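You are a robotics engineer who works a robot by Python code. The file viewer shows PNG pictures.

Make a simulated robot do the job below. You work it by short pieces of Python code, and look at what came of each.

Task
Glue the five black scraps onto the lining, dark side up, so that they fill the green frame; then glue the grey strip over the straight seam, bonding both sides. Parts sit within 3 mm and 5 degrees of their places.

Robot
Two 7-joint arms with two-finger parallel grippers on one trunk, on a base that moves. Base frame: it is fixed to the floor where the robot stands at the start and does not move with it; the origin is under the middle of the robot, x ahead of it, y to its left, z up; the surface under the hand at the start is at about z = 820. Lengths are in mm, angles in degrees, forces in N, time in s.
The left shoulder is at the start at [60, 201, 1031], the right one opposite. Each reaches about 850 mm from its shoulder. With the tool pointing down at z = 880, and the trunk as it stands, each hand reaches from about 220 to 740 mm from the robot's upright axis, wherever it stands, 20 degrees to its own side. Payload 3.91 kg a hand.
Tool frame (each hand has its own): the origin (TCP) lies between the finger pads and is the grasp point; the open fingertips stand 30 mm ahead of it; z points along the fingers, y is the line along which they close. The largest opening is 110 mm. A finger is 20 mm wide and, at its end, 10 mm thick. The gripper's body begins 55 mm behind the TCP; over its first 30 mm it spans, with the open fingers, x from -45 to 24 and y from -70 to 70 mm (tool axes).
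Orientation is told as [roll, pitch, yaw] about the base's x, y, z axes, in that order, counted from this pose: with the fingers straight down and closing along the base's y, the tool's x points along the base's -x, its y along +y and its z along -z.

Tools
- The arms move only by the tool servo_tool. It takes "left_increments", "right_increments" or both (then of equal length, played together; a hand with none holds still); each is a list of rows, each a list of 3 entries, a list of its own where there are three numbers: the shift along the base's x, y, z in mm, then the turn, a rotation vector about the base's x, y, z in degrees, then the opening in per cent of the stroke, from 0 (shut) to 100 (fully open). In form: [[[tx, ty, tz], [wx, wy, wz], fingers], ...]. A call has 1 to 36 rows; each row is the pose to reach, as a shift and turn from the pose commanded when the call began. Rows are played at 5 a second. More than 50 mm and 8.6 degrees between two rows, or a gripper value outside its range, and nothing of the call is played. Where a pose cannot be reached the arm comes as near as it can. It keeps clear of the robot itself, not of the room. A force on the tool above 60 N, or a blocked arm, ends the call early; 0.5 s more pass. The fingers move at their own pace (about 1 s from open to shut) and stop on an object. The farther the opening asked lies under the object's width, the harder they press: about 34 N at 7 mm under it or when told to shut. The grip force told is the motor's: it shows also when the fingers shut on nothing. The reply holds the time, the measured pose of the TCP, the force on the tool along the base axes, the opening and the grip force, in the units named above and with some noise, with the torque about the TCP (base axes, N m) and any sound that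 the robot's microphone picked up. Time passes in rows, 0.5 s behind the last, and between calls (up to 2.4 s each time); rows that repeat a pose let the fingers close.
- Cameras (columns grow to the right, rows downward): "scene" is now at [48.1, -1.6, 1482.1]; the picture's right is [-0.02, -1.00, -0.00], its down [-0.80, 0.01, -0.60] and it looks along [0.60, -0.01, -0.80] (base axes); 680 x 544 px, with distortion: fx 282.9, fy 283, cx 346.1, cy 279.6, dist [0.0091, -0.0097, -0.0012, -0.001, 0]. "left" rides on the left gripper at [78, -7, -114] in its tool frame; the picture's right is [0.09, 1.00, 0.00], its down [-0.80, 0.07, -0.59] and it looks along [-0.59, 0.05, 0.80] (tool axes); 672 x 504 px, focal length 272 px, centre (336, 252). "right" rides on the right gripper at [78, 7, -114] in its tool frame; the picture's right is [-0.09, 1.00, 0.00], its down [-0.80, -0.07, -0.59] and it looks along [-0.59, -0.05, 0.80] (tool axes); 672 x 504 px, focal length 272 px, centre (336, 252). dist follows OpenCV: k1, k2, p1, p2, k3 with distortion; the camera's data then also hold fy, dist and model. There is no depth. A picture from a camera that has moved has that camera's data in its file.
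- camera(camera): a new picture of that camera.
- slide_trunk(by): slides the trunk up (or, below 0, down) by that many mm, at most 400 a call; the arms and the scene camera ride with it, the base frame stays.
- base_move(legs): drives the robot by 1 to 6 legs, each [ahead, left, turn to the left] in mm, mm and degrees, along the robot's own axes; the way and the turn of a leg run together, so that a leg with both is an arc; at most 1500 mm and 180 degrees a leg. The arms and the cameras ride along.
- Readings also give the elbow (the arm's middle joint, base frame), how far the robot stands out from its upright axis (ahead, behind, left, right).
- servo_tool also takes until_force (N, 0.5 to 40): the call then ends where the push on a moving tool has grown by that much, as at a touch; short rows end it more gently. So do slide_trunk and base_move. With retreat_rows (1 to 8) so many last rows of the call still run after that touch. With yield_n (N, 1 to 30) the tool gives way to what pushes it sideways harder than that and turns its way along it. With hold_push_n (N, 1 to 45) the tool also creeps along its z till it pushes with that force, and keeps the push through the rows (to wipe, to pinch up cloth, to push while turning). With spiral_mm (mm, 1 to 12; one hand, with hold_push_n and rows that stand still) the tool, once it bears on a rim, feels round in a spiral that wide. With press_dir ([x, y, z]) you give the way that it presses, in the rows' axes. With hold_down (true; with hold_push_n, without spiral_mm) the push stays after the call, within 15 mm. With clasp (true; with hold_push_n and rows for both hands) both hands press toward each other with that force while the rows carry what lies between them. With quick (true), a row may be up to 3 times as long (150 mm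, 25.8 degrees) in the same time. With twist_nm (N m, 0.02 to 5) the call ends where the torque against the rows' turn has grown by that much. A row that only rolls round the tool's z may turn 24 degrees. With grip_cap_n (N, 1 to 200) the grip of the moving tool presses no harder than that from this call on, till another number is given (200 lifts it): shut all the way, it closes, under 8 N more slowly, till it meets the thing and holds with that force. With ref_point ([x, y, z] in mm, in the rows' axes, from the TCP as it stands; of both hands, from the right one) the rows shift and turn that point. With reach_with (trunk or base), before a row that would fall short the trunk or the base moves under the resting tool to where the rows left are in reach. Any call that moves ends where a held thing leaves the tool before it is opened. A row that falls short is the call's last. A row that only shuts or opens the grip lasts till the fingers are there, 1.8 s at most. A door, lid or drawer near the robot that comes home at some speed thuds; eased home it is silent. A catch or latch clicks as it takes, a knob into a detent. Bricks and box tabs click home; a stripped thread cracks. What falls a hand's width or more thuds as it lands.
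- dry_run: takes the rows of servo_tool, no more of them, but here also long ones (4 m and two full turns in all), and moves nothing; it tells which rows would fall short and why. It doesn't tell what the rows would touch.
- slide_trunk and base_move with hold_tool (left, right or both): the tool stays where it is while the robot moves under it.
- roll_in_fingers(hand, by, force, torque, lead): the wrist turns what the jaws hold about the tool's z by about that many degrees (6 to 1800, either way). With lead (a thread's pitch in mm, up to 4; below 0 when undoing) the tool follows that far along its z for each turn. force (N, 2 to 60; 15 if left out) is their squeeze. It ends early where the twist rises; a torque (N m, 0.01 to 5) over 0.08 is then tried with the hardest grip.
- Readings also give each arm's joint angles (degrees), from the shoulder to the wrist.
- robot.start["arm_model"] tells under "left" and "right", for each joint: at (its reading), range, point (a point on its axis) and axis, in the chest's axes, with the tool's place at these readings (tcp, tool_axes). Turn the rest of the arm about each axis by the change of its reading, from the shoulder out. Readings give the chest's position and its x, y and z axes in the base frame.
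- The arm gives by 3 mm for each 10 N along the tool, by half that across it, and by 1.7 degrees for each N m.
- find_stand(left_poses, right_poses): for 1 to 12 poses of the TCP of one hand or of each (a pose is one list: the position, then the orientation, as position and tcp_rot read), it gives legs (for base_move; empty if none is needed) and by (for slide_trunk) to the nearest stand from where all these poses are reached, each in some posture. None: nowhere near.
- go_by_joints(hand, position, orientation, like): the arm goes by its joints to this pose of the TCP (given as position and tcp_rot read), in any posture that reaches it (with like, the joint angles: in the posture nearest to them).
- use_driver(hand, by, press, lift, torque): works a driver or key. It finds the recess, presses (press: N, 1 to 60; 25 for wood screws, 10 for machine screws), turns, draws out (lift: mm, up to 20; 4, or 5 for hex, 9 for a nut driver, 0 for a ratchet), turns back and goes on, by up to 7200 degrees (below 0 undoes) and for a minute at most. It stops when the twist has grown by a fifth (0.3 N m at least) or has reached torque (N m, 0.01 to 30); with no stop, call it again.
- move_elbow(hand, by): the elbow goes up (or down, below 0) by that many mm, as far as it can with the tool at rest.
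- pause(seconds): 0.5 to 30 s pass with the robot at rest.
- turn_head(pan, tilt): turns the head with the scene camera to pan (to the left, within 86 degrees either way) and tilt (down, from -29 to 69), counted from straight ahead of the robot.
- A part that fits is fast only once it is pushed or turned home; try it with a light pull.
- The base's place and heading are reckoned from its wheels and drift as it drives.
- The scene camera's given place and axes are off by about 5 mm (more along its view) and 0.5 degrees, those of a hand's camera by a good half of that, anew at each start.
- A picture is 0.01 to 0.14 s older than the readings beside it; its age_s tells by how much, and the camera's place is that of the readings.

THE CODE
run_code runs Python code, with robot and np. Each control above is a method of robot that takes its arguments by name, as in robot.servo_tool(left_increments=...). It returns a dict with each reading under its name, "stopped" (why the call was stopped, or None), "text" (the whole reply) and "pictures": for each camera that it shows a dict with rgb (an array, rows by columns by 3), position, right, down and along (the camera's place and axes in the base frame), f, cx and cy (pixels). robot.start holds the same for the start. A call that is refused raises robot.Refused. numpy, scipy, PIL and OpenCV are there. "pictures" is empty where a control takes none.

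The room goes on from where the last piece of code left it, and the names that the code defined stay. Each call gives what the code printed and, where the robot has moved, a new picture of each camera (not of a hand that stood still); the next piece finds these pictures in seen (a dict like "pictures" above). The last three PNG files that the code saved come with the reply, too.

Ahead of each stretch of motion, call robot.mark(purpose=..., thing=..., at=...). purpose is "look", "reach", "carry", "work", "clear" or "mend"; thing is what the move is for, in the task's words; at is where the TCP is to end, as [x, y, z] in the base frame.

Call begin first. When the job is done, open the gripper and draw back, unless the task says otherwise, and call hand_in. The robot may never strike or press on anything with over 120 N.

Request:
begin()

```text
The code runs in /workdir/runs/start0.
clock: 0.0
left_position: [422.6, 140.7, 1098.5]
left_tcp_rot: [0.0, 0.0, 0.0]
left_contact_force: [0.1, -0.2, 0.3]
left_wrist_torque: [0.0, 0.0, -0.01]
left_grip_width: 110.0
left_finger_force: 0.1
left_joint angles: [-21.5, 15.8, 1.5, 90.7, -19.0, 82.0, 27.0]
left_elbow: [144.3, 281.4, 1346.9]
right_position: [397.6, -202.6, 1153.3]
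right_tcp_rot: [0.0, 0.0, -0.1]
right_contact_force: [-0.2, -1.2, -0.5]
right_wrist_torque: [0.0, 0.01, 0.0]
right_grip_width: 109.9
right_finger_force: 0.1
right_joint angles: [-5.2, 7.5, 15.2, 87.7, -20.7, 92.1, 20.9]
right_elbow: [104.7, -313.9, 1349.3]
trunk travel left (down, up): [-475.0, 115.0]
robot x, y, heading: [-0.1, 0.7, -0.0]
stands out: [473.0, 287.0, 353.0, 386.0]
chest position: [1.6, -0.8, 1031.1]
chest axes: [[1.0, 0.0, -0.0015], [0.0, 1.0, 0.0002], [0.0015, -0.0002, 1.0]]
head pan, tilt: [-1.1, 53.3]
at 0 s; pictures: scene, right, left
```

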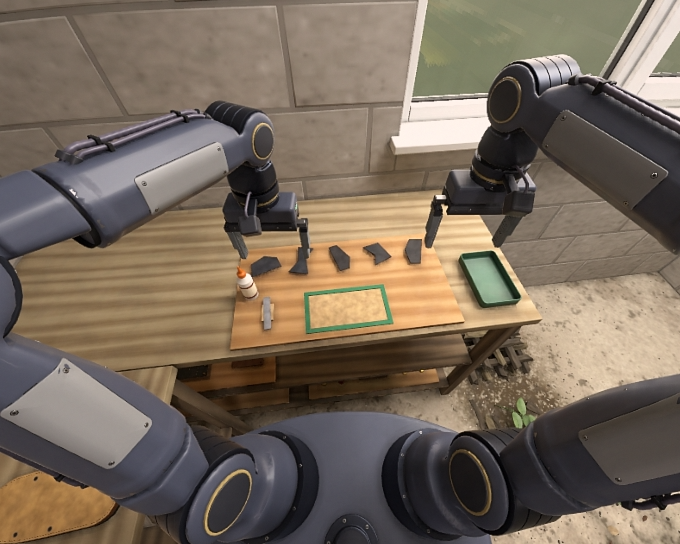

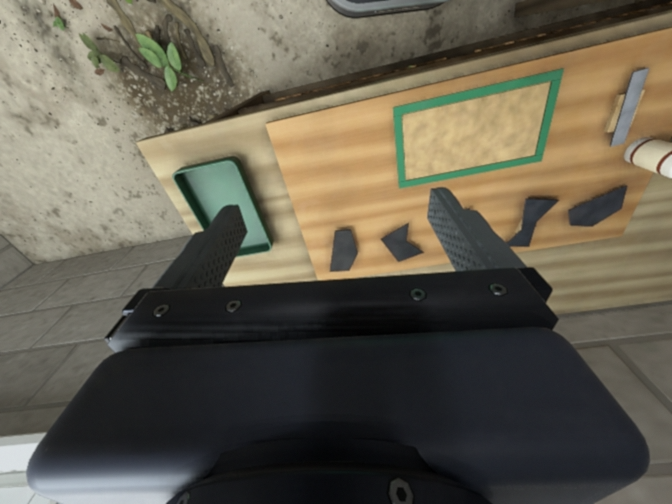

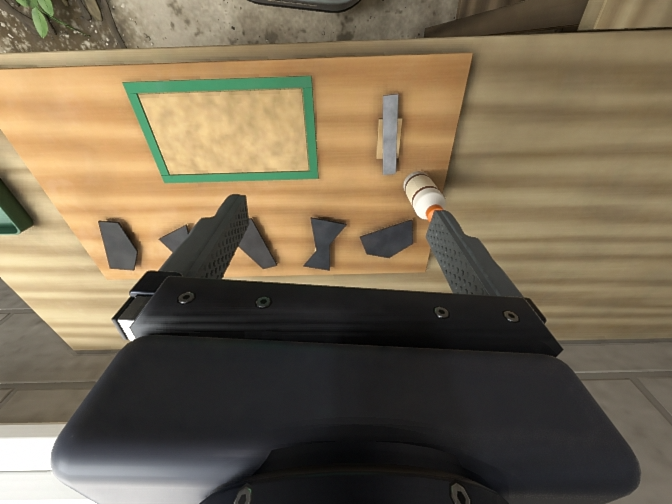

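```python
import cv2, json
from PIL import Image
print(robot.start.keys())
print(robot.start['text'])
for k,p in robot.start['pictures'].items():
    print(k,{a:b for a,b in p.items() if a!='rgb'})
print(robot.start['arm_model'])
def crop(p,x0,y0,x1,y1,s,name):
    im=Image.fromarray(p['rgb']).crop((x0,y0,x1,y1)); im=im.resize((int((x1-x0)*s),int((y1-y0)*s)),Image.BICUBIC); im.save(name)
P0=robot.start['pictures']
crop(P0['scene'],210,220,550,370,4,'a.png')
crop(P0['left'],80,50,480,290,3.5,'b.png')
crop(P0['right'],300,50,672,290,3.5,'c.png')
```

```text
dict_keys(['stopped', 'text', 'clock', 'left_position', 'left_tcp_rot', 'left_contact_force', 'left_wrist_torque', 'left_grip_width', 'left_finger_force', 'left_joint angles', 'left_elbow', 'right_position', 'right_tcp_rot', 'right_contact_force', 'right_wrist_torque', 'right_grip_width', 'right_finger_force', 'right_joint angles', 'right_elbow', 'trunk travel left (down, up)', 'robot x, y, heading', 'stands out', 'chest position', 'chest axes', 'head pan, tilt', 'pictures', 'arm_model'])
clock: 0.0
left_position: [422.6, 140.7, 1098.5]
left_tcp_rot: [0.0, 0.0, 0.0]
left_contact_force: [0.1, -0.2, 0.3]
left_wrist_torque: [0.0, 0.0, -0.01]
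left_grip_width: 110.0
left_finger_force: 0.1
left_joint angles: [-21.5, 15.8, 1.5, 90.7, -19.0, 82.0, 27.0]
left_elbow: [144.3, 281.4, 1346.9]
right_position: [397.6, -202.6, 1153.3]
right_tcp_rot: [0.0, 0.0, -0.1]
right_contact_force: [-0.2, -1.2, -0.5]
right_wrist_torque: [0.0, 0.01, 0.0]
right_grip_width: 109.9
right_finger_force: 0.1
right_joint angles: [-5.2, 7.5, 15.2, 87.7, -20.7, 92.1, 20.9]
right_elbow: [104.7, -313.9, 1349.3]
trunk travel left (down, up): [-475.0, 115.0]
robot x, y, heading: [-0.1, 0.7, -0.0]
stands out: [473.0, 287.0, 353.0, 386.0]
chest position: [1.6, -0.8, 1031.1]
chest axes: [[1.0, 0.0, -0.0015], [0.0, 1.0, 0.0002], [0.0015, -0.0002, 1.0]]
head pan, tilt: [-1.1, 53.3]
scene {'position': array([  48.1,   -1.6, 1482.1]), 'right': array([-1.850e-02, -9.998e-01, -1.000e-04]), 'down': array([-0.8029,  0.0149, -0.5959]), 'along': array([ 0.5958, -0.0109, -0.803 ]), 'f': 282.9, 'cx': 346.1, 'cy': 279.6, 'fy': 283.0, 'dist': array([ 0.0091, -0.0097, -0.0012, -0.001 ,  0.    ]), 'model': 'radial', 'age_s': 0.038}
right {'position': array([ 320.3, -195.5, 1266.6]), 'right': array([ 8.88e-02,  9.96e-01, -8.00e-04]), 'down': array([ 0.8014, -0.071 ,  0.5939]), 'along': array([ 0.5915, -0.0534, -0.8046]), 'f': 271.7, 'cx': 336.0, 'cy': 252.0, 'age_s': 0.02}
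left {'position': array([ 343.6,  134.4, 1211.6]), 'right': array([-0.0872,  0.9962, -0.0013]), 'down': array([0.8016, 0.0709, 0.5938]), 'along': array([ 0.5915,  0.0507, -0.8047]), 'f': 271.7, 'cx': 336.0, 'cy': 252.0, 'age_s': 0.031}
{'left': {'at': [-21.47, 15.79, 1.46, 90.7, -19.01, 82.03, 26.97], 'range': [[-129.0, 129.0], [-84.0, 118.0], [-147.0, 147.0], [2.0, 152.0], [-164.0, 164.0], [-115.0, 115.0], [-172.0, 172.0]], 'point': [[58.7, 146.4, -150.9], [58.5, 201.6, 0.3], [84.0, 225.6, 95.4], [143.6, 281.5, 317.5], [231.8, 236.7, 303.8], [419.1, 141.4, 274.8], [419.2, 141.4, 204.8]], 'axis': [[-0.0014, 0.3431, 0.9393], [0.3665, 0.8741, -0.3187], [-0.2518, -0.2366, -0.9384], [0.3892, 0.863, -0.322], [-0.8829, 0.4492, 0.1366], [0.4535, 0.8912, 0.0007], [-0.0021, 0.0003, 1.0]], 'slides': [False, False, False, False, False, False, False], 'tcp': [419.5, 141.3, 69.8], 'tool_axes': [[-1.0, -0.0001, -0.0021], [-0.0001, 1.0, -0.0003], [0.0021, -0.0003, -1.0]]}, 'right': {'at': [-5.16, 7.51, 15.16, 87.69, -20.73, 92.13, 20.88], 'range': [[-129.0, 129.0], [-84.0, 118.0], [-147.0, 147.0], [2.0, 152.0], [-164.0, 164.0], [-115.0, 115.0], [-172.0, 172.0]], 'point': [[58.7, -146.1, -150.9], [58.5, -201.2, 0.3], [71.6, -234.6, 95.2], [102.0, -312.4, 316.6], [195.3, -276.9, 320.5], [393.4, -201.6, 328.8], [393.6, -201.6, 258.8]], 'axis': [[0.0014, 0.3428, -0.9394], [-0.0904, 0.9356, 0.3412], [0.1288, -0.3288, 0.9356], [-0.3454, 0.8695, 0.3531], [0.934, 0.3551, 0.0393], [-0.3554, 0.9347, -0.0007], [0.0022, 0.0001, -1.0]], 'slides': [False, False, False, False, False, False, False], 'tcp': [393.9, -201.5, 123.8], 'tool_axes': [[-1.0, 0.0012, -0.0022], [0.0012, 1.0, 0.0001], [0.0022, 0.0001, -1.0]]}}
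at 0 s; pictures: a.png, b.png, c.png
```

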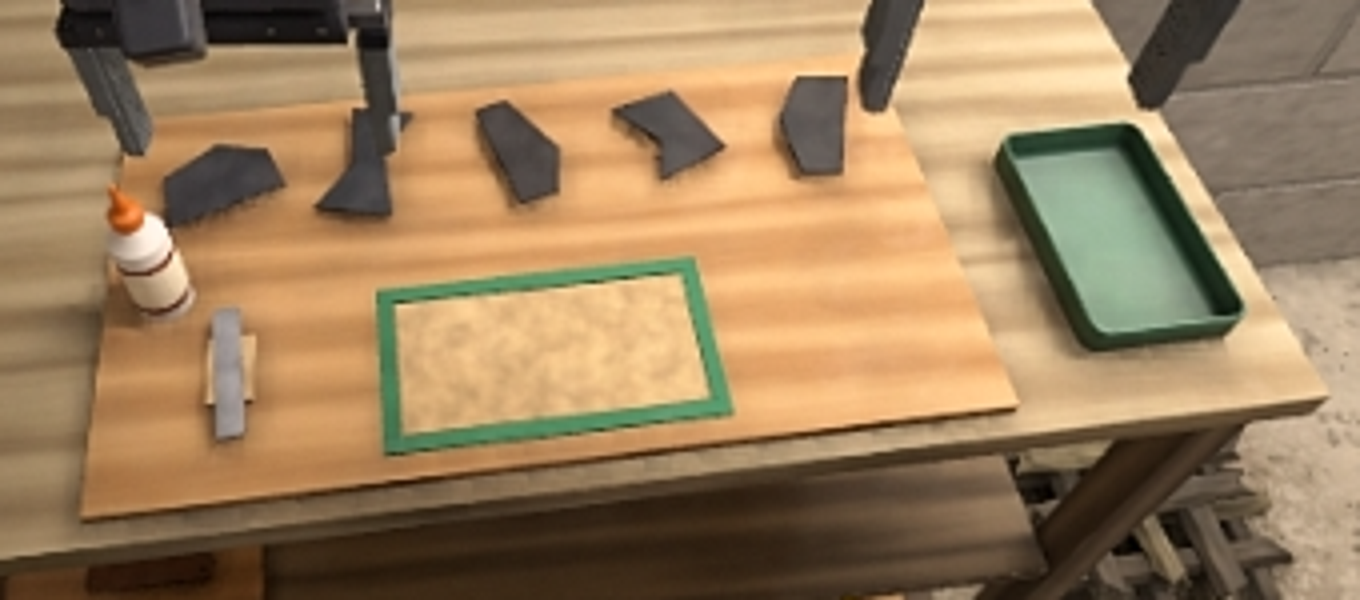

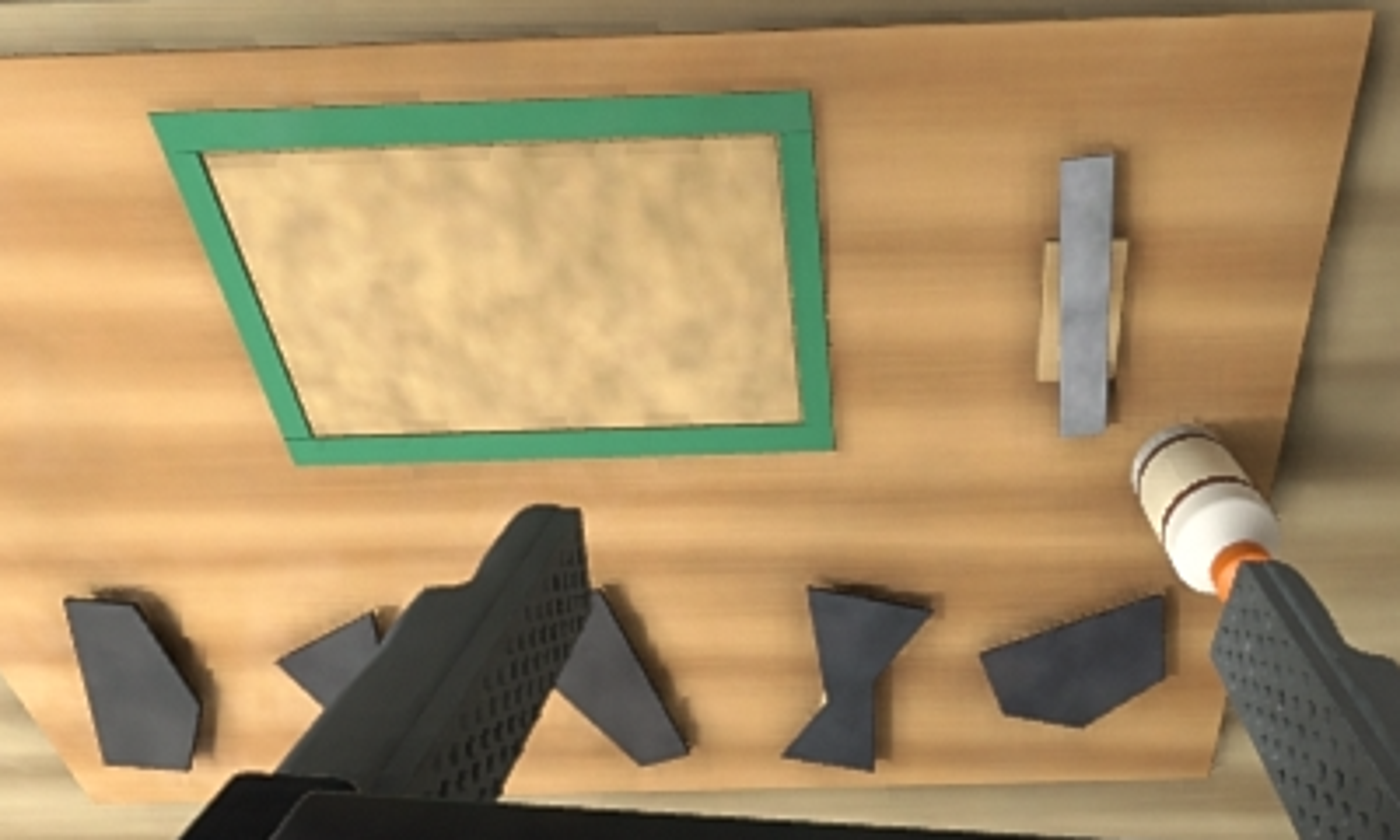

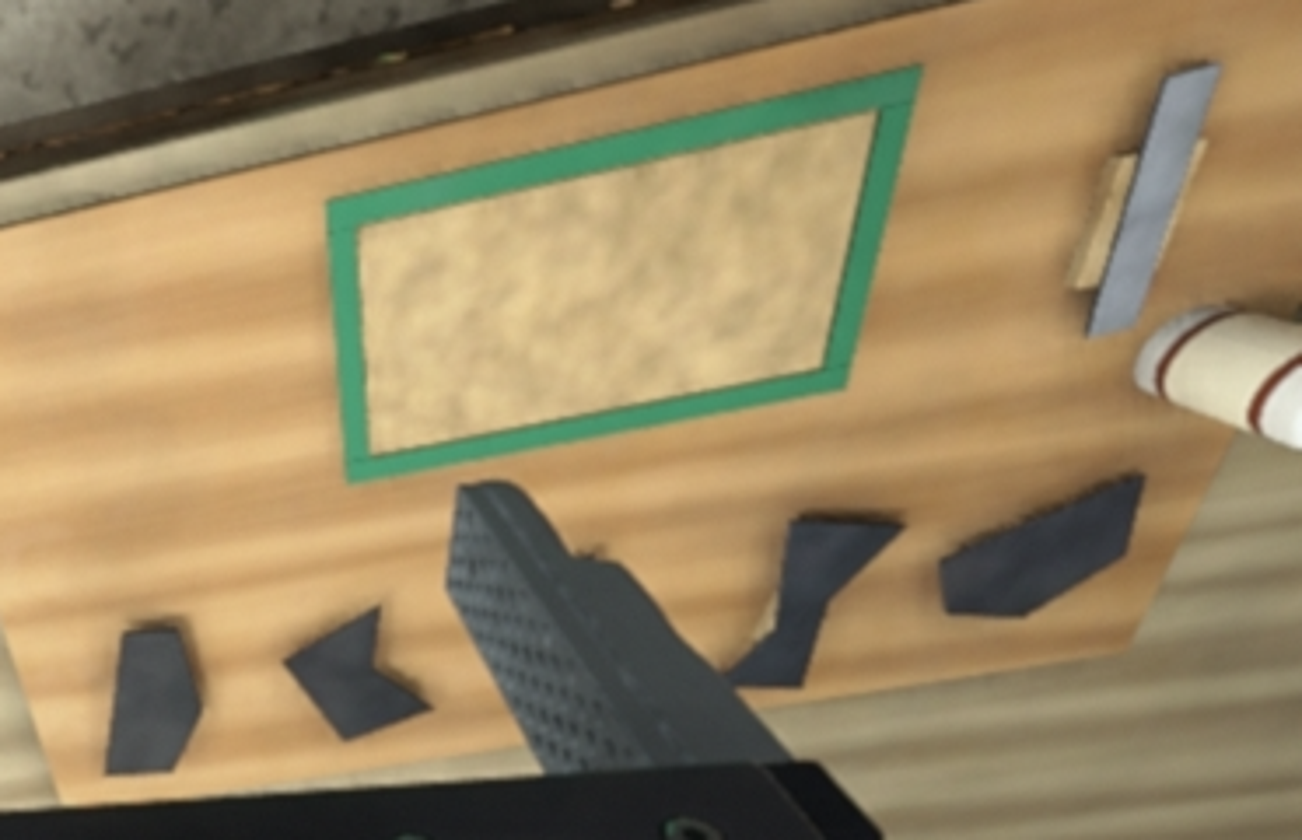

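```python
from scipy.spatial.transform import Rotation as Rot
from scipy.optimize import least_squares
def proj(p,X):
    X=np.asarray(X,float); d=X-p['position']
    x=d@p['right']; y=d@p['down']; z=d@p['along']
    x=x/z;y=y/z
    if 'dist' in p:
        k1,k2,p1,p2,k3=p['dist']; r2=x*x+y*y; k=1+k1*r2+k2*r2*r2+k3*r2**3
        x,y=x*k+2*p1*x*y+p2*(r2+2*x*x), y*k+p1*(r2+2*y*y)+2*p2*x*y
    return np.stack([p['cx']+p['f']*x,p['cy']+p.get('fy',p['f'])*y],-1)
def ray(p,uv):
    uv=np.asarray(uv,float)
    x=(uv[...,0]-p['cx'])/p['f']; y=(uv[...,1]-p['cy'])/p.get('fy',p['f'])
    if 'dist' in p:
        x0,y0=x.copy(),y.copy(); k1,k2,p1,p2,k3=p['dist']
        for i in range(8):
            r2=x*x+y*y; k=1+k1*r2+k2*r2*r2+k3*r2**3
            x=(x0-(2*p1*x*y+p2*(r2+2*x*x)))/k; y=(y0-(p1*(r2+2*y*y)+2*p2*x*y))/k
    d=x[...,None]*p['right']+y[...,None]*p['down']+p['along']
    return d/np.linalg.norm(d,axis=-1,keepdims=True)
def onz(p,uv,z):
    d=ray(p,uv); t=(z-p['position'][2])/d[...,2]
    return p['position']+d*np.asarray(t)[...,None]
def tri(obs):
    A=np.zeros((3,3));b=np.zeros(3)
    for p,uv in obs:
        d=ray(p,uv); M=np.eye(3)-np.outer(d,d); A+=M;b+=M@p['position']
    X=np.linalg.solve(A,b)
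    return X,[np.round(proj(p,X)-np.array(uv),1) for p,uv in obs]
def avgpic(cam,n=6):
    ps=[robot.camera(camera=cam)['pictures'][cam] for i in range(n)]
    p=dict(ps[-1]); p['rgb']=np.mean([q['rgb'] for q in ps],0).round().astype(np.uint8)
    for k in ['position','right','down','along']: p[k]=np.mean([q[k] for q in ps],0)
    return p
def ortho(p,z,x0,x1,y0,y1,s):
    # picture up = +x, picture left = +y
    xs=x1-(np.arange(int((x1-x0)*s))+.5)/s; ys=y1-(np.arange(int((y1-y0)*s))+.5)/s
    Y,X=np.meshgrid(ys,xs); uv=proj(p,np.stack([X,Y,np.full_like(X,z)],-1)).astype(np.float32)
    return cv2.remap(p['rgb'],uv[...,0],uv[...,1],cv2.INTER_CUBIC)
def grid(im,x0,x1,y0,y1,s,st=20):
    im=im.copy()
    for x in range(int(np.ceil(x0/st)*st),int(x1),st):
        r=int((x1-x)*s); cv2.line(im,(0,r),(8,r),(0,0,255),1); cv2.putText(im,str(x),(10,r+4),0,0.4,(0,0,255),1)
    for y in range(int(np.ceil(y0/st)*st),int(y1),st):
        c=int((y1-y)*s); cv2.line(im,(c,0),(c,8),(0,0,255),1); cv2.putText(im,str(y),(c-12,20),0,0.4,(0,0,255),1)
    return im
A0={c:avgpic(c) for c in ['scene','left','right']}
S=lambda u,v:(210+u/4-.5,220+v/4-.5); L=lambda u,v:(80+u/3.5-.5,50+v/3.5-.5); R=lambda u,v:(300+u/3.5-.5,50+v/3.5-.5)
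pts={'fr near left':[(386,455),(810,91),(922,65)],'fr near right':[(735,414),(149,114),(327,200)],'fr far right':[(694,257),(296,465),(348,484)],'fr far left':[(376,291),(835,449),(847,388)],
's1 near':[(168,227),(1164,594),(1143,474)],'s1 right':[(286,184),(980,655),(940,562)],'s2 nl':[(316,208),(934,609),(905,524)],'s2 nr':[(392,215),(808,587),(793,520)],
's5 fr':[(848,76),(104,764),(106,774)],'s5 nr':[(843,174),(65,598),(123,631)],'s4 r':[(726,146),(277,662),(285,661)],'strip nl':[(217,440),(1113,153),(1220,63)],'strip fr':[(240,309),(1060,435),(1088,337)]}
for k,(a,b,c) in pts.items():
    X,e=tri([(A0['scene'],S(*a)),(A0['left'],L(*b)),(A0['right'],R(*c))]); X2,e2=tri([(A0['left'],L(*b)),(A0['right'],R(*c))]); print(k,X.round(1),e,X2.round(1))
for c,n in zip(['scene','left','right'],'abc'):
    Image.fromarray(grid(ortho(A0[c],830,330,680,-260,300,2.5),330,680,-260,300,2.5)).save(n+'.png')
```

```text
fr near left [366.9 101.2 828.7] [array([-3. , -0.1]), array([-4.3, -2.6]), array([-3.1,  2. ])] [367.2 106.2 825.9]
fr near right [ 393.1 -123.8  826.1] [array([-2.5, -0.2]), array([-3.4, -2.8]), array([-2.9,  1.6])] [ 393.4 -119.8  827.2]
fr far right [ 518.6 -109.   826.8] [array([-2.3, -0.2]), array([-2.5, -1.9]), array([-2.3,  1.1])] [ 518.7 -105.2  827.7]
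fr far left [490.3 115.7 831.2] [array([-2.6, -0.2]), array([-3.5, -1.8]), array([-1.9,  1.3])] [491.7 120.8 828. ]
s1 near [540.1 263.7 841.9] [array([-2.1, -0.1]), array([-3.6, -1.4]), array([-0.1,  1. ])] [544.2 272.3 834. ]
s1 right [579.5 186.8 841.2] [array([-2.6, -0.3]), array([-3.7, -1.4]), array([-1. ,  0.7])] [583.4 193.8 835.5]
s2 nl [558.4 163.2 838.6] [array([-2.6, -0.1]), array([-3.7, -1.5]), array([-1.2,  1. ])] [561.5 169.7 833.4]
s2 nr [551.5 107.3 838.5] [array([-2.4, -0.3]), array([-3.1, -1.8]), array([-1.7,  1.1])] [553.4 112.  835.9]
s5 fr [ 686.6 -246.2  836.1] [array([-2.4, -0.2]), array([-1.7, -1.8]), array([-2.2,  1.3])] [ 685.  -240.9  838.4]
s5 nr [ 589.1 -226.8  833. ] [array([-2.2, -0.5]), array([-1.7, -2.1]), array([-2.3,  1. ])] [ 588.4 -222.   835.7]
s4 r [ 614.9 -140.5  835.9] [array([-2.5, -0.2]), array([-2.5, -1.9]), array([-2.3,  1.2])] [ 614.6 -136.   836.8]
strip nl [374.8 205.  839.4] [array([-2.7, -0.4]), array([-3.9, -2.6]), array([-2.4,  1.7])] [375.5 211.2 834.9]
strip fr [472.3 204.7 840.9] [array([-2.6, -0.7]), array([-3.7, -2.3]), array([-1.7,  0.9])] [474.6 211.2 836.6]
at 0 s; pictures: a.png, b.png, c.png
```

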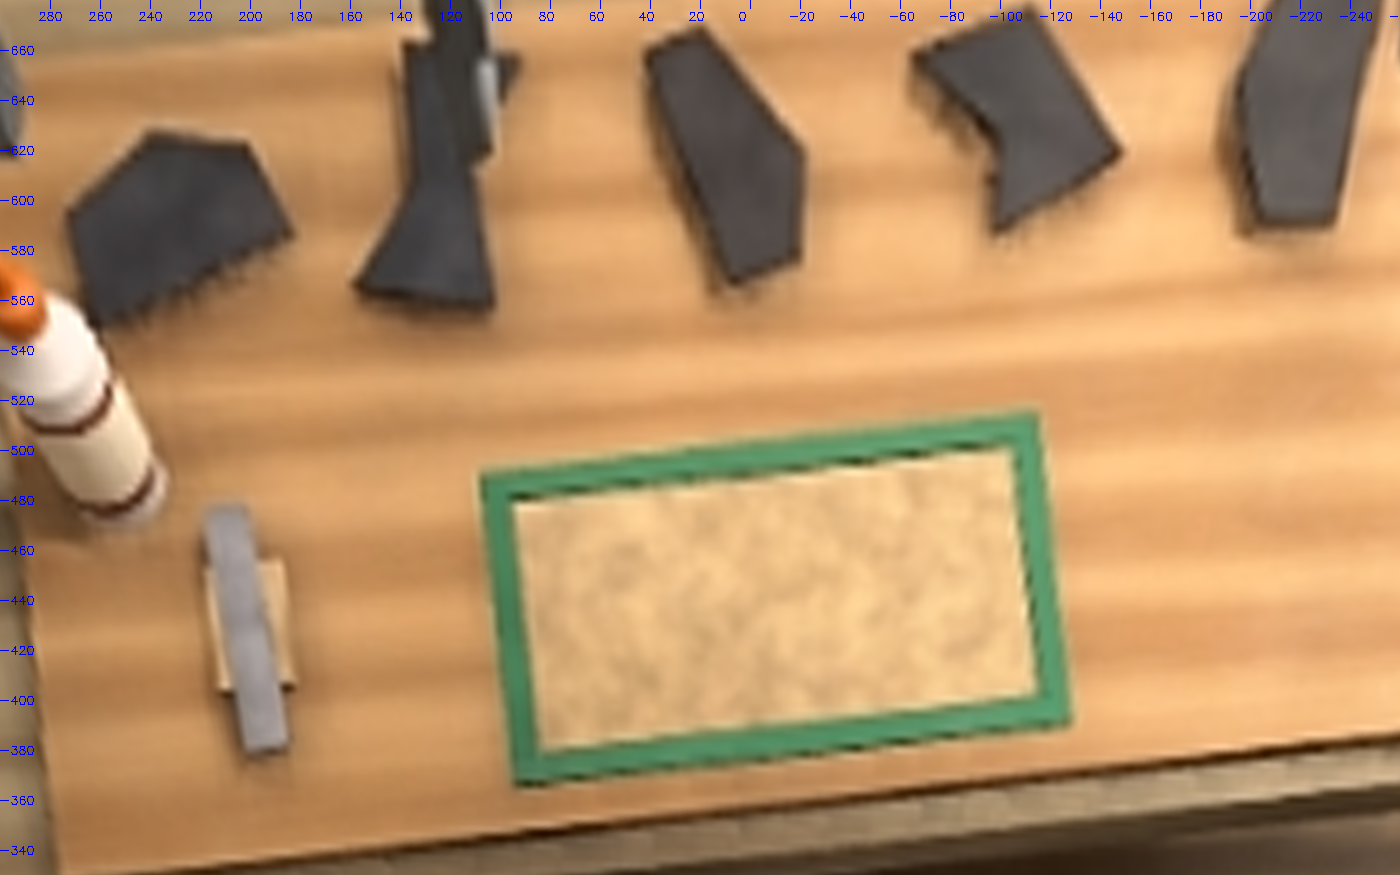

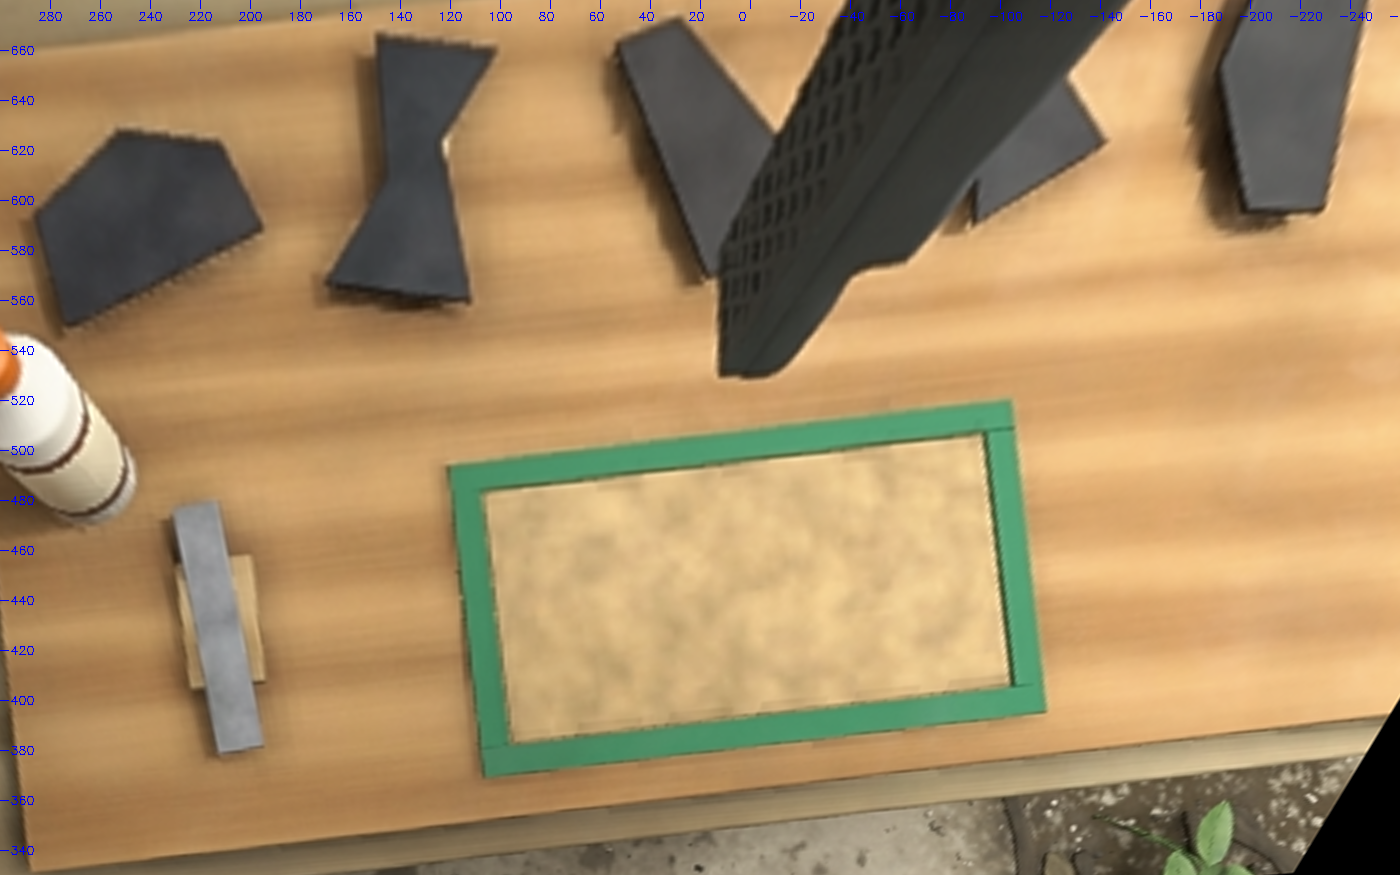

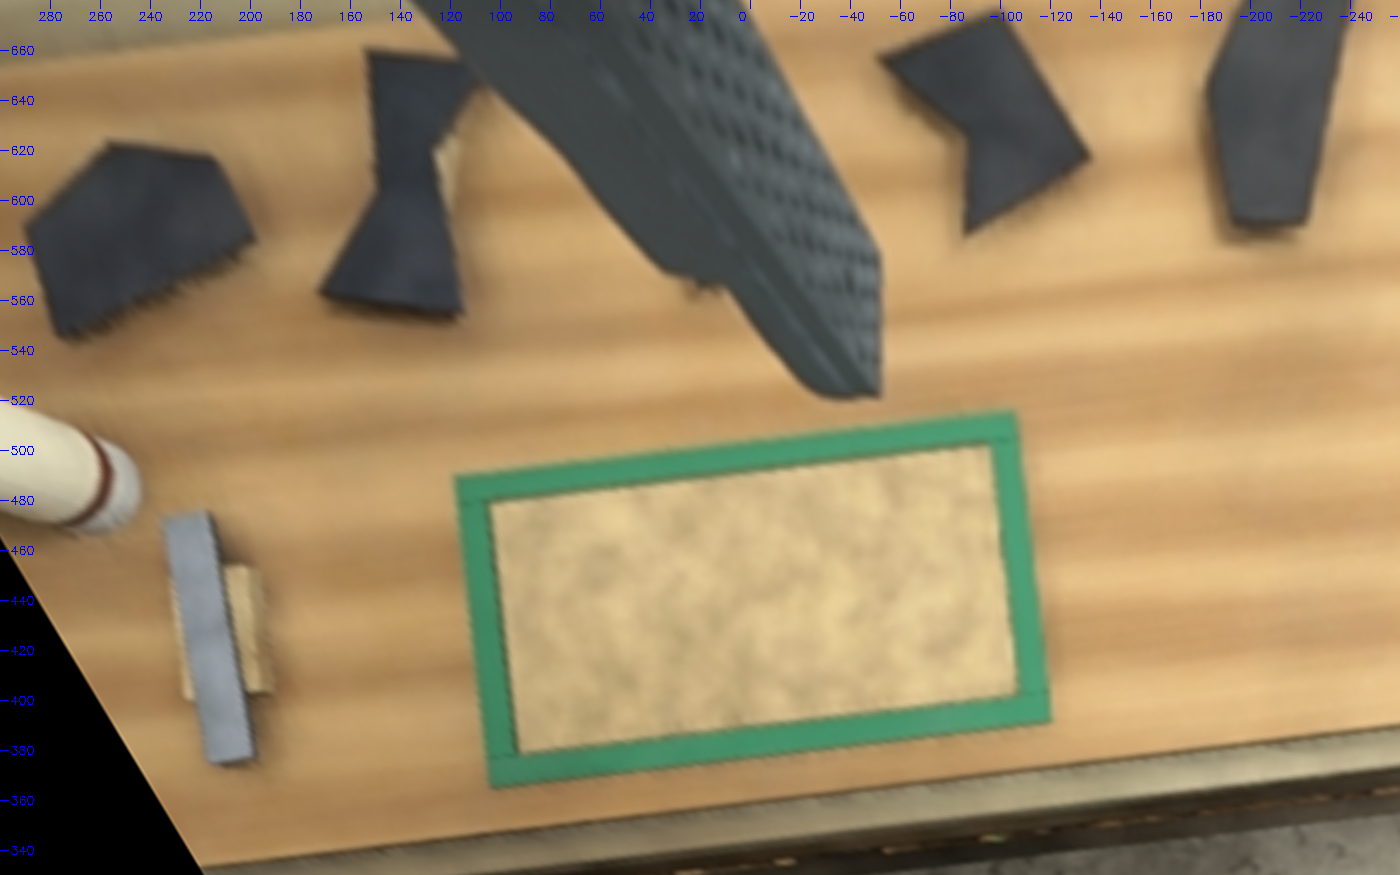

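```python
crop(A0['scene'],225,255,285,340,12,'a.png')
crop(A0['left'],365,85,465,235,7,'b.png')
ims=[grid(ortho(A0[c],836,530,710,-260,300,2.8),530,710,-260,300,2.8) for c in ['scene','left','right']]
Image.fromarray(np.vstack(ims)).save('c.png')
```

```text
at 0 s; pictures: a.png, b.png, c.png
```

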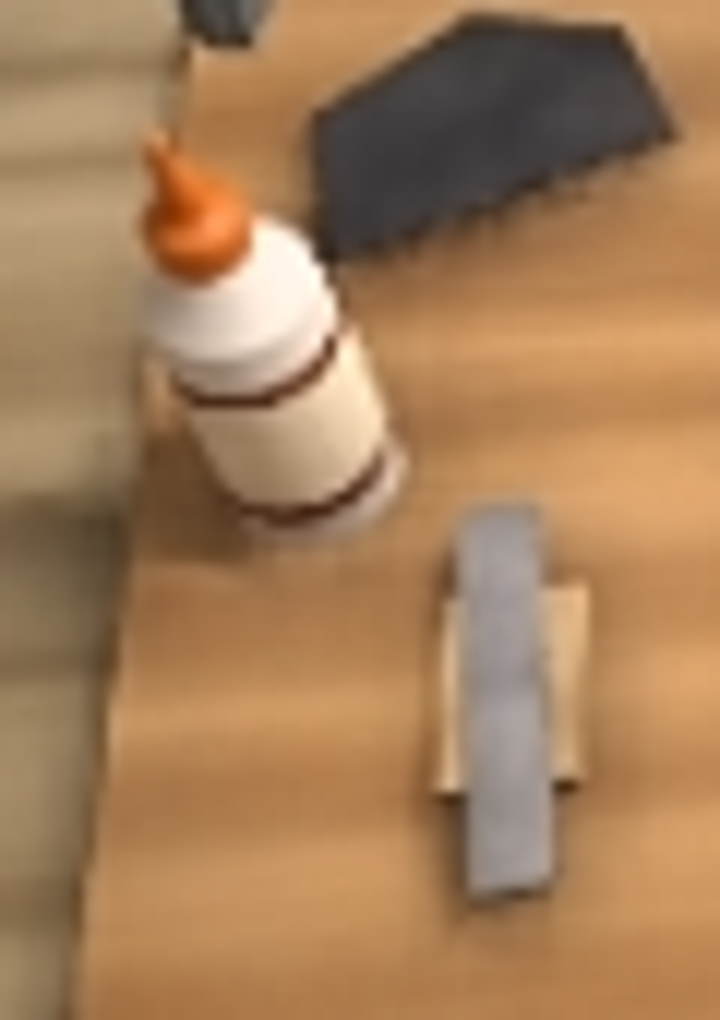

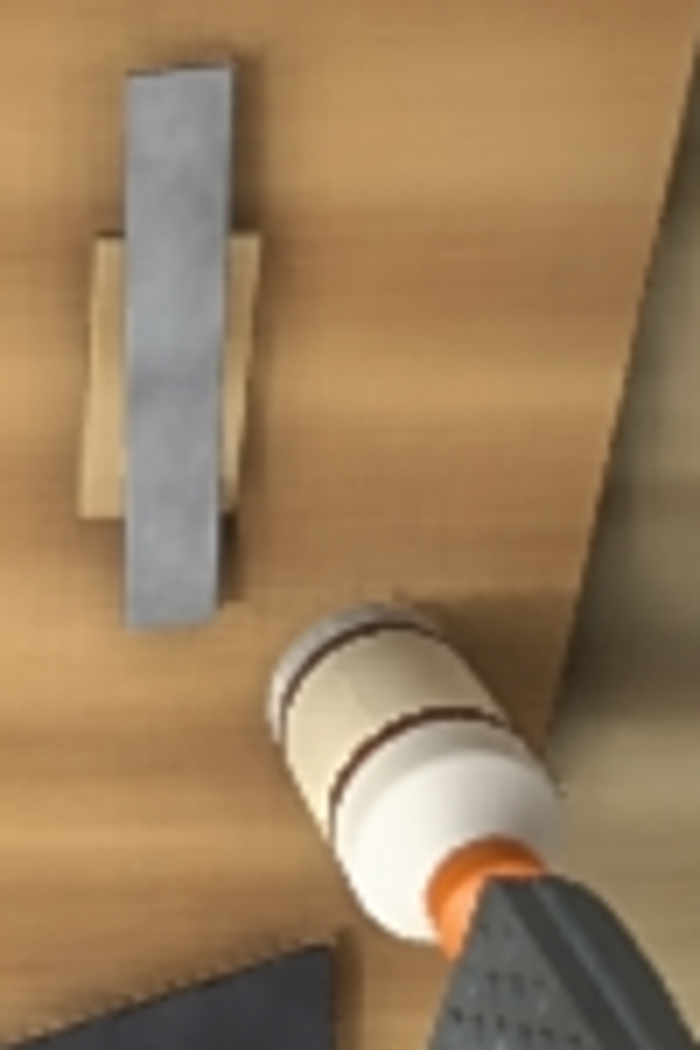

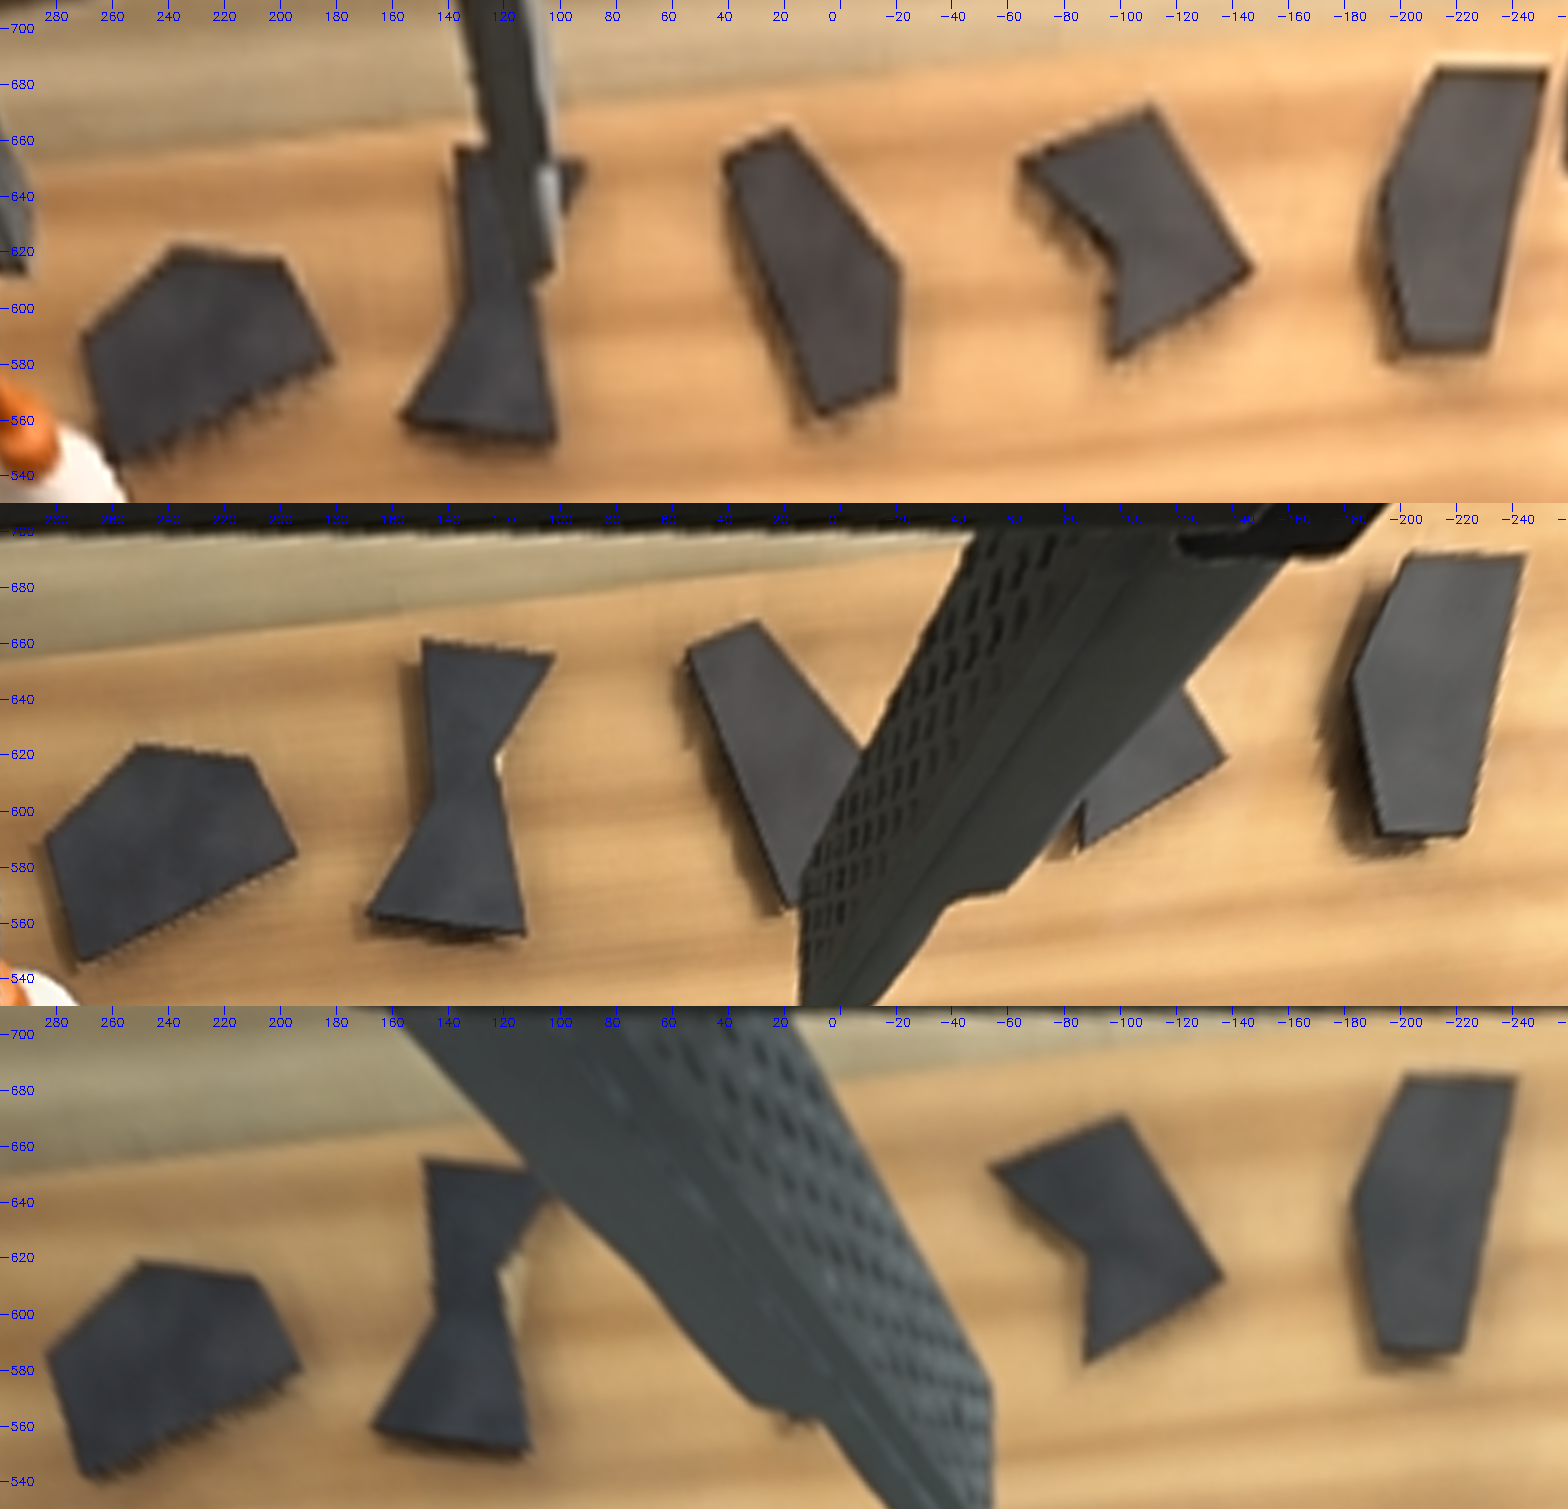

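```python
from scipy.ndimage import map_coordinates, gaussian_filter
def o2w(px,py,row): return (710-(py-504*row)/2.8, 300-px/2.8)
POLY={
'S1':np.array([o2w(*q,1) for q in [(80,963),(298,854),(252,759),(138,743),(44,840)]]),
'S2':np.array([o2w(*q,1) for q in [(367,914),(525,934),(496,756),(556,654),(422,639),(434,798)]]),
'S3':np.array([o2w(*q,0) for q in [(818,419),(897,388),(902,270),(788,127),(721,157)]])+[1,11.5],
'S4':np.array([o2w(*q,2) for q in [(1085,1365),(1226,1278),(1122,1113),(987,1167),(1088,1252)]])+[3,0],
'S5':np.array([o2w(*q,2) for q in [(1378,1356),(1462,1352),(1521,1074),(1405,1072),(1350,1200)]])+[3,0],
}
def area(P): return .5*np.sum(P[:,0]*np.roll(P[:,1],-1)-P[:,1]*np.roll(P[:,0],-1))
def cent(P):
    c=P[:,0]*np.roll(P[:,1],-1)-P[:,1]*np.roll(P[:,0],-1); return ((P+np.roll(P,-1,0))*c[:,None]).sum(0)/(3*c.sum())
def descr(P):
    E=np.roll(P,-1,0)-P; Ls=np.linalg.norm(E,axis=1); a=np.degrees(np.arctan2(E[:,1],E[:,0]))
    ia=180-((a-np.roll(a,1)+180)%360-180)*np.sign(area(P))
    return f"area {area(P):.0f} c {cent(P).round(1)} len {Ls.round(1)} ang {ia.round(1)} dir {a.round(1)}"
for k,P in POLY.items(): print(k,descr(P))
print(sum(abs(area(P)) for P in POLY.values()))
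```

```text
S1 area 4259 c [589.3 242.3] len [87.  37.7 41.1 48.2 45.8] ang [ 79.7  90.7 123.8 126.1 119.6] dir [ -63.4   25.8   82.   135.9 -163.7]
S2 area 3626 c [607.1 133.8] len [56.9 64.4 42.3 48.2 56.9 47.8] ang [ 67.2  73.5 219.7  65.9  79.3 214.3] dir [ -97.2    9.3  -30.5   83.6 -175.7  150. ]
S3 area 3739 c [613.7  18.4] len [30.3 42.2 65.3 26.2 99.8] ang [ 88.9 113.9 139.  104.4  93.8] dir [ -68.6   -2.4   38.6  114.1 -159.7]
S4 area 3359 c [634.6 -98.6] len [59.2 69.7 51.9 47.1 40.4] ang [ 56.8  89.5 100.4  61.9 231.4] dir [ -58.3   32.2  111.8 -130.1  178.5]
S5 area 4354 c [ 642.1 -211.1] len [ 30.  101.5  41.4  49.8  56.6] ang [ 97.4 104.7  79.  112.3 146.6] dir [ -87.3  -12.    89.   156.7 -169.8]
19337.500000000015
at 0 s; pictures: none, as the robot has not moved
```

```python
def corr(p,c):
    q=dict(p); M=np.stack([p['right'],p['down'],p['along']],1)
    U,_,Vt=np.linalg.svd(M); M=U@Vt
    q['position']=p['position']+M@c[:3]; M2=M@Rot.from_rotvec(np.radians(c[3:6])).as_matrix()
    q['right'],q['down'],q['along']=M2[:,0],M2[:,1],M2[:,2]
    if len(c)>6:
        q['f']=p['f']*(1+c[6]/100)
        if 'fy' in p: q['fy']=p['fy']*(1+c[6]/100)
    return q
def rot2(a): a=np.radians(a); return np.array([[np.cos(a),-np.sin(a)],[np.sin(a),np.cos(a)]])
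def rect(cx,cy,th,w,h): return np.array([[-w/2,-h/2],[w/2,-h/2],[w/2,h/2],[-w/2,h/2]])@rot2(th).T+[cx,cy]
def chan(p,kind):
    key='_'+kind
    if key not in p:
        im=p['rgb'].astype(float)
        if kind=='dark': p[key]=im[...,0]                 # inside is low
        elif kind=='green': p[key]=im[...,0]-im[...,1]*0.75+60
        elif kind=='grey': p[key]=im[...,0]-im[...,2]+30
    return p[key]
def edgepts(p,q,A,B,sgn,kind,rng=3.0,mc=25,margin=2.5,step=1.5):
    # A,B 3D ends; outward (bright) side is to the right of A->B seen from above when sgn=1
    a,b=proj(q,A),proj(q,B); n=int(np.linalg.norm(b-a)/step); Lp=np.linalg.norm(b-a)
    if n<3 or (A-q['position'])@q['along']<20 or (B-q['position'])@q['along']<20: return np.zeros((0,2))
    n=min(n,60)
    t=np.linspace(margin/Lp,1-margin/Lp,n); X=A+t[:,None]*(B-A); uv=proj(q,X)
    e=(B-A)/np.linalg.norm(B-A); out=np.array([e[1],-e[0],0])*sgn
    d=(b-a)/Lp; nn=np.array([d[1],-d[0]])
    if (proj(q,(A+B)/2+out)-proj(q,(A+B)/2))@nn<0: nn=-nn
    s=np.arange(-rng-2,rng+2.01,.25); pts=uv[:,None,:]+s[None,:,None]*nn
    im=chan(p,kind); H,W=im.shape
    ok=(pts[...,0].min(1)>1)&(pts[...,0].max(1)<W-2)&(pts[...,1].min(1)>1)&(pts[...,1].max(1)<H-2)
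    pr=map_coordinates(im,[pts[...,1],pts[...,0]],order=1,mode='nearest')
    g=gaussian_filter(pr,(0,2.0),order=(0,1),mode='nearest'); res=[]
    for i in range(n):
        if not ok[i]: continue
        j=8+np.argmax(g[i,8:-8])
        if j<=8 or j>=len(s)-9: continue
        if pr[i,j+7]-pr[i,j-7]<mc: continue
        den=g[i,j-1]-2*g[i,j]+g[i,j+1]; dj=.5*(g[i,j-1]-g[i,j+1])/den if den<0 else 0
        res.append(uv[i]+(s[j]+.25*dj)*nn)
    return np.array(res).reshape(-1,2)
def edges_of(P,ztop,zbot,cam,sgn=1):
    # silhouette edges of a prism (CCW polygon); sgn=-1 for a hole
    out=[]
    for i in range(len(P)):
        a,b=P[i],P[(i+1)%len(P)]; e=b-a; n=np.array([e[1],-e[0]])*sgn
        z=zbot if (cam[:2]-(a+b)/2)@n>0 else ztop
        out.append((np.r_[a,z],np.r_[b,z]))
    return out
def lineres(q,A,B,uv):
    d=ray(q,uv); n=np.cross(A-q['position'],B-q['position']); n/=np.linalg.norm(n)
    return d@n*q['f']
class Par:
    def __init__(s): s.v={}; s.pri={}
    def add(s,k,v,sig=None,mean=None):
        s.v[k]=np.array(v,float)
        if sig is not None: s.pri[k]=(np.array(v if mean is None else mean,float),np.array(sig,float))
    def pack(s,keys): return np.concatenate([s.v[k].ravel() for k in keys])
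    def unpack(s,keys,x):
        v=dict(s.v); i=0
        for k in keys: n=s.v[k].size; v[k]=x[i:i+n].reshape(s.v[k].shape); i+=n
        return v
def objedges(v,name,cam):
    if name=='Fo':
        f=v['F']; return edges_of(rect(f[0],f[1],f[2],f[3]+2*f[5],f[4]+2*f[5]),v['zF'][0],v['zF'][0]-v['tF'][0],cam),1,'green'
    if name=='Fi':
        f=v['F']; return edges_of(rect(*f[:5]),v['zF'][0],v['zF'][0]-v['tF'][1],cam,-1),-1,'green'
    if name=='T':
        return edges_of(rect(*v['T']),v['zT'][0],v['zT'][0]-v['zT'][1],cam),1,'grey'
    return edges_of(v[name],v['zS'][0],v['zS'][0]-v['zS'][1],cam),1,'dark'
def viewcam(v,w):
    q=corr(w['p'],v['c_'+w['cam']])
    return corr(q,v['d_'+w['id']]) if 'd_'+w['id'] in v else q
def measure(par,views,rng):
    obs=[]
    for w in views:
        q=viewcam(par.v,w)
        for name in w['objs']:
            es,sgn,kind=objedges(par.v,name,q['position'])
            for i,(A,B) in enumerate(es):
                if (name,i) in w.get('skip',[]): continue
                uv=edgepts(w['p'],q,A,B,sgn,kind,rng)
                if len(uv) and 'mask' in w: uv=uv[w['mask'][uv[:,1].round().astype(int),uv[:,0].round().astype(int)]==0]
                if len(uv)>=3: obs.append((w,name,i,uv))
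    return obs
def solve(par,keys,obs,extra=None):
    def f(x):
        v=par.unpack(keys,x); qs={};es={};r=[]
        for w,name,i,uv in obs:
            if w['id'] not in qs: qs[w['id']]=viewcam(v,w)
            q=qs[w['id']]
            if (w['id'],name) not in es: es[w['id'],name]=objedges(v,name,q['position'])[0]
            A,B=es[w['id'],name][i]; e=lineres(q,A,B,uv)/0.3
            e=np.sign(e)*np.sqrt(2*np.log1p(e*e/2))   # robust
            r.append(e*np.sqrt(min(1,4/len(uv))))
        for k in keys:
            if k in par.pri: r.append(((v[k]-par.pri[k][0])/par.pri[k][1]).ravel())
        if extra: r.append(extra(v))
        return np.concatenate(r)
    s=least_squares(f,par.pack(keys),x_scale='jac',max_nfev=30); par.v=par.unpack(keys,s.x)
    C=np.linalg.pinv(s.jac.T@s.jac); par.sd=par.unpack(keys,np.sqrt(np.diag(C)))
    es=np.concatenate([lineres(viewcam(par.v,w),*objedges(par.v,n,viewcam(par.v,w)['position'])[0][i],uv) for w,n,i,uv in obs])
    return np.median(np.abs(es)),len(es)
par=Par()
par.add('c_scene',np.zeros(6),[5,5,8,.5,.5,.5]); par.add('c_left',np.zeros(6),[3,3,3,.3,.3,.3]); par.add('c_right',np.zeros(6),[3,3,3,.3,.3,.3])
par.v['c_scene'][4]=-0.8
for k,P in POLY.items(): par.add(k,P,5)
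par.add('F',[443,0,6.7,101,202,12],[10,10,3,5,5,3]); par.add('zF',[827],10); par.add('tF',[1.5,1.5],1.5)
par.add('zS',[836,3],[10,1.5]); par.add('T',[426,211,10,100,18],[8,8,4,5,3]); par.add('zT',[835,2],[10,1])
def fingermask(polys,shape=(504,672)):
    m=np.zeros(shape,np.uint8)
    for P in polys: cv2.fillPoly(m,[np.array(P,np.int32)],1)
    return cv2.dilate(m,np.ones((7,7),np.uint8))
views=[dict(id='s0',cam='scene',p=A0['scene'],objs=['Fo','Fi','S1','S2','S3','S4','S5','T'],mask=fingermask([[(299,240),(311,240),(311,259),(303,259)]],(544,680))),
 dict(id='l0',cam='left',p=A0['left'],objs=['Fo','Fi','S1','S2','S3','S4','S5','T'],mask=fingermask([[(246,194),(229,195),(199,219),(158,273),(221,280),(249,222)]])),
 dict(id='r0',cam='right',p=A0['right'],objs=['Fo','Fi','S1','S2','S4','S5','T'],mask=fingermask([[(431,188),(447,187),(478,211),(526,268),(455,272),(427,217)]]))]
keys=[k for k in par.v]
for rng in [4,3,2,1.5]:
    obs=measure(par,views,rng); print(solve(par,keys,obs))
np.set_printoptions(suppress=True,precision=2,linewidth=160)
for k in keys:
    if k[0]=='S': print(k,descr(par.v[k]))
    else: print(k,par.v[k],par.sd[k])
def overlay(w,x0,y0,x1,y1,s,objs=None):
    q=viewcam(par.v,w); im=cv2.resize(w['p']['rgb'][y0:y1,x0:x1],None,fx=s,fy=s,interpolation=cv2.INTER_CUBIC)
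    for n in objs or w['objs']:
        for A,B in objedges(par.v,n,q['position'])[0]:
            a,b=[tuple(((proj(q,X)+.5-[x0,y0])*s*16).astype(int)) for X in (A,B)]; cv2.line(im,a,b,(255,0,0),1,cv2.LINE_AA,4)
    return im
Image.fromarray(overlay(views[0],210,220,550,370,4)).save('a.png');Image.fromarray(overlay(views[1],80,50,480,290,3.5)).save('b.png');Image.fromarray(overlay(views[2],300,50,672,290,3.5)).save('c.png')
```

```text
(np.float64(0.09076094344669641), 2368)
(np.float64(0.09629735177349412), 2506)
(np.float64(0.09275384248200914), 2484)
(np.float64(0.09140469005659224), 2462)
c_scene [-7.91 -5.32 -3.37 -0.26 -0.11 -0.2 ] [2.42 2.62 2.76 0.18 0.16 0.14]
c_left [-3.4  -0.19  0.24  0.09  0.3   0.08] [1.36 1.73 1.81 0.17 0.13 0.14]
c_right [-0.47  0.27  1.34 -0.29 -0.1   0.06] [1.61 1.81 1.93 0.17 0.14 0.14]
S1 area 4378 c [589.  242.2] len [90.1 37.5 40.6 48.3 48.3] ang [ 76.3  90.8 124.7 127.5 120.7] dir [ -62.6   26.6   82.   134.5 -166.2]
S2 area 4040 c [602.9 134. ] len [63.5 69.  42.1 49.1 57.6 55.2] ang [ 63.4  75.4 222.6  65.   79.  214.8] dir [ -93.8   10.8  -31.7   83.3 -175.7  149.6]
S3 area 4698 c [616.1  21.3] len [38.9 42.4 66.6 36.  98.6] ang [ 92.6 111.8 137.7 105.4  92.5] dir [ -71.2   -3.    39.3  114.  -158.6]
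S4 area 3690 c [635.9 -98.5] len [60.9 70.3 52.5 53.4 30.5] ang [ 57.8  89.7  99.5  72.6 220.3] dir [ -58.5   31.8  112.3 -140.3  179.3]
S5 area 4877 c [ 640.3 -210.6] len [ 38.5 100.2  42.   57.2  58.2] ang [ 80.7 119.   79.  113.2 148.2] dir [ -72.7  -11.7   89.4  156.2 -172. ]
F [444.94  -1.15   6.67 102.89 204.01  11.96] [1.07 0.93 0.17 0.5  0.9  0.22]
zF [826.13] [2.55]
tF [2.09 1.49] [1.   0.54]
zS [834.1    2.53] [2.69 0.58]
T [427.43 210.71  10.74  99.39  18.4 ] [1.22 1.27 0.33 0.56 0.35]
zT [834.46   2.27] [2.59 0.67]
at 0 s; pictures: a.png, b.png, c.png
```

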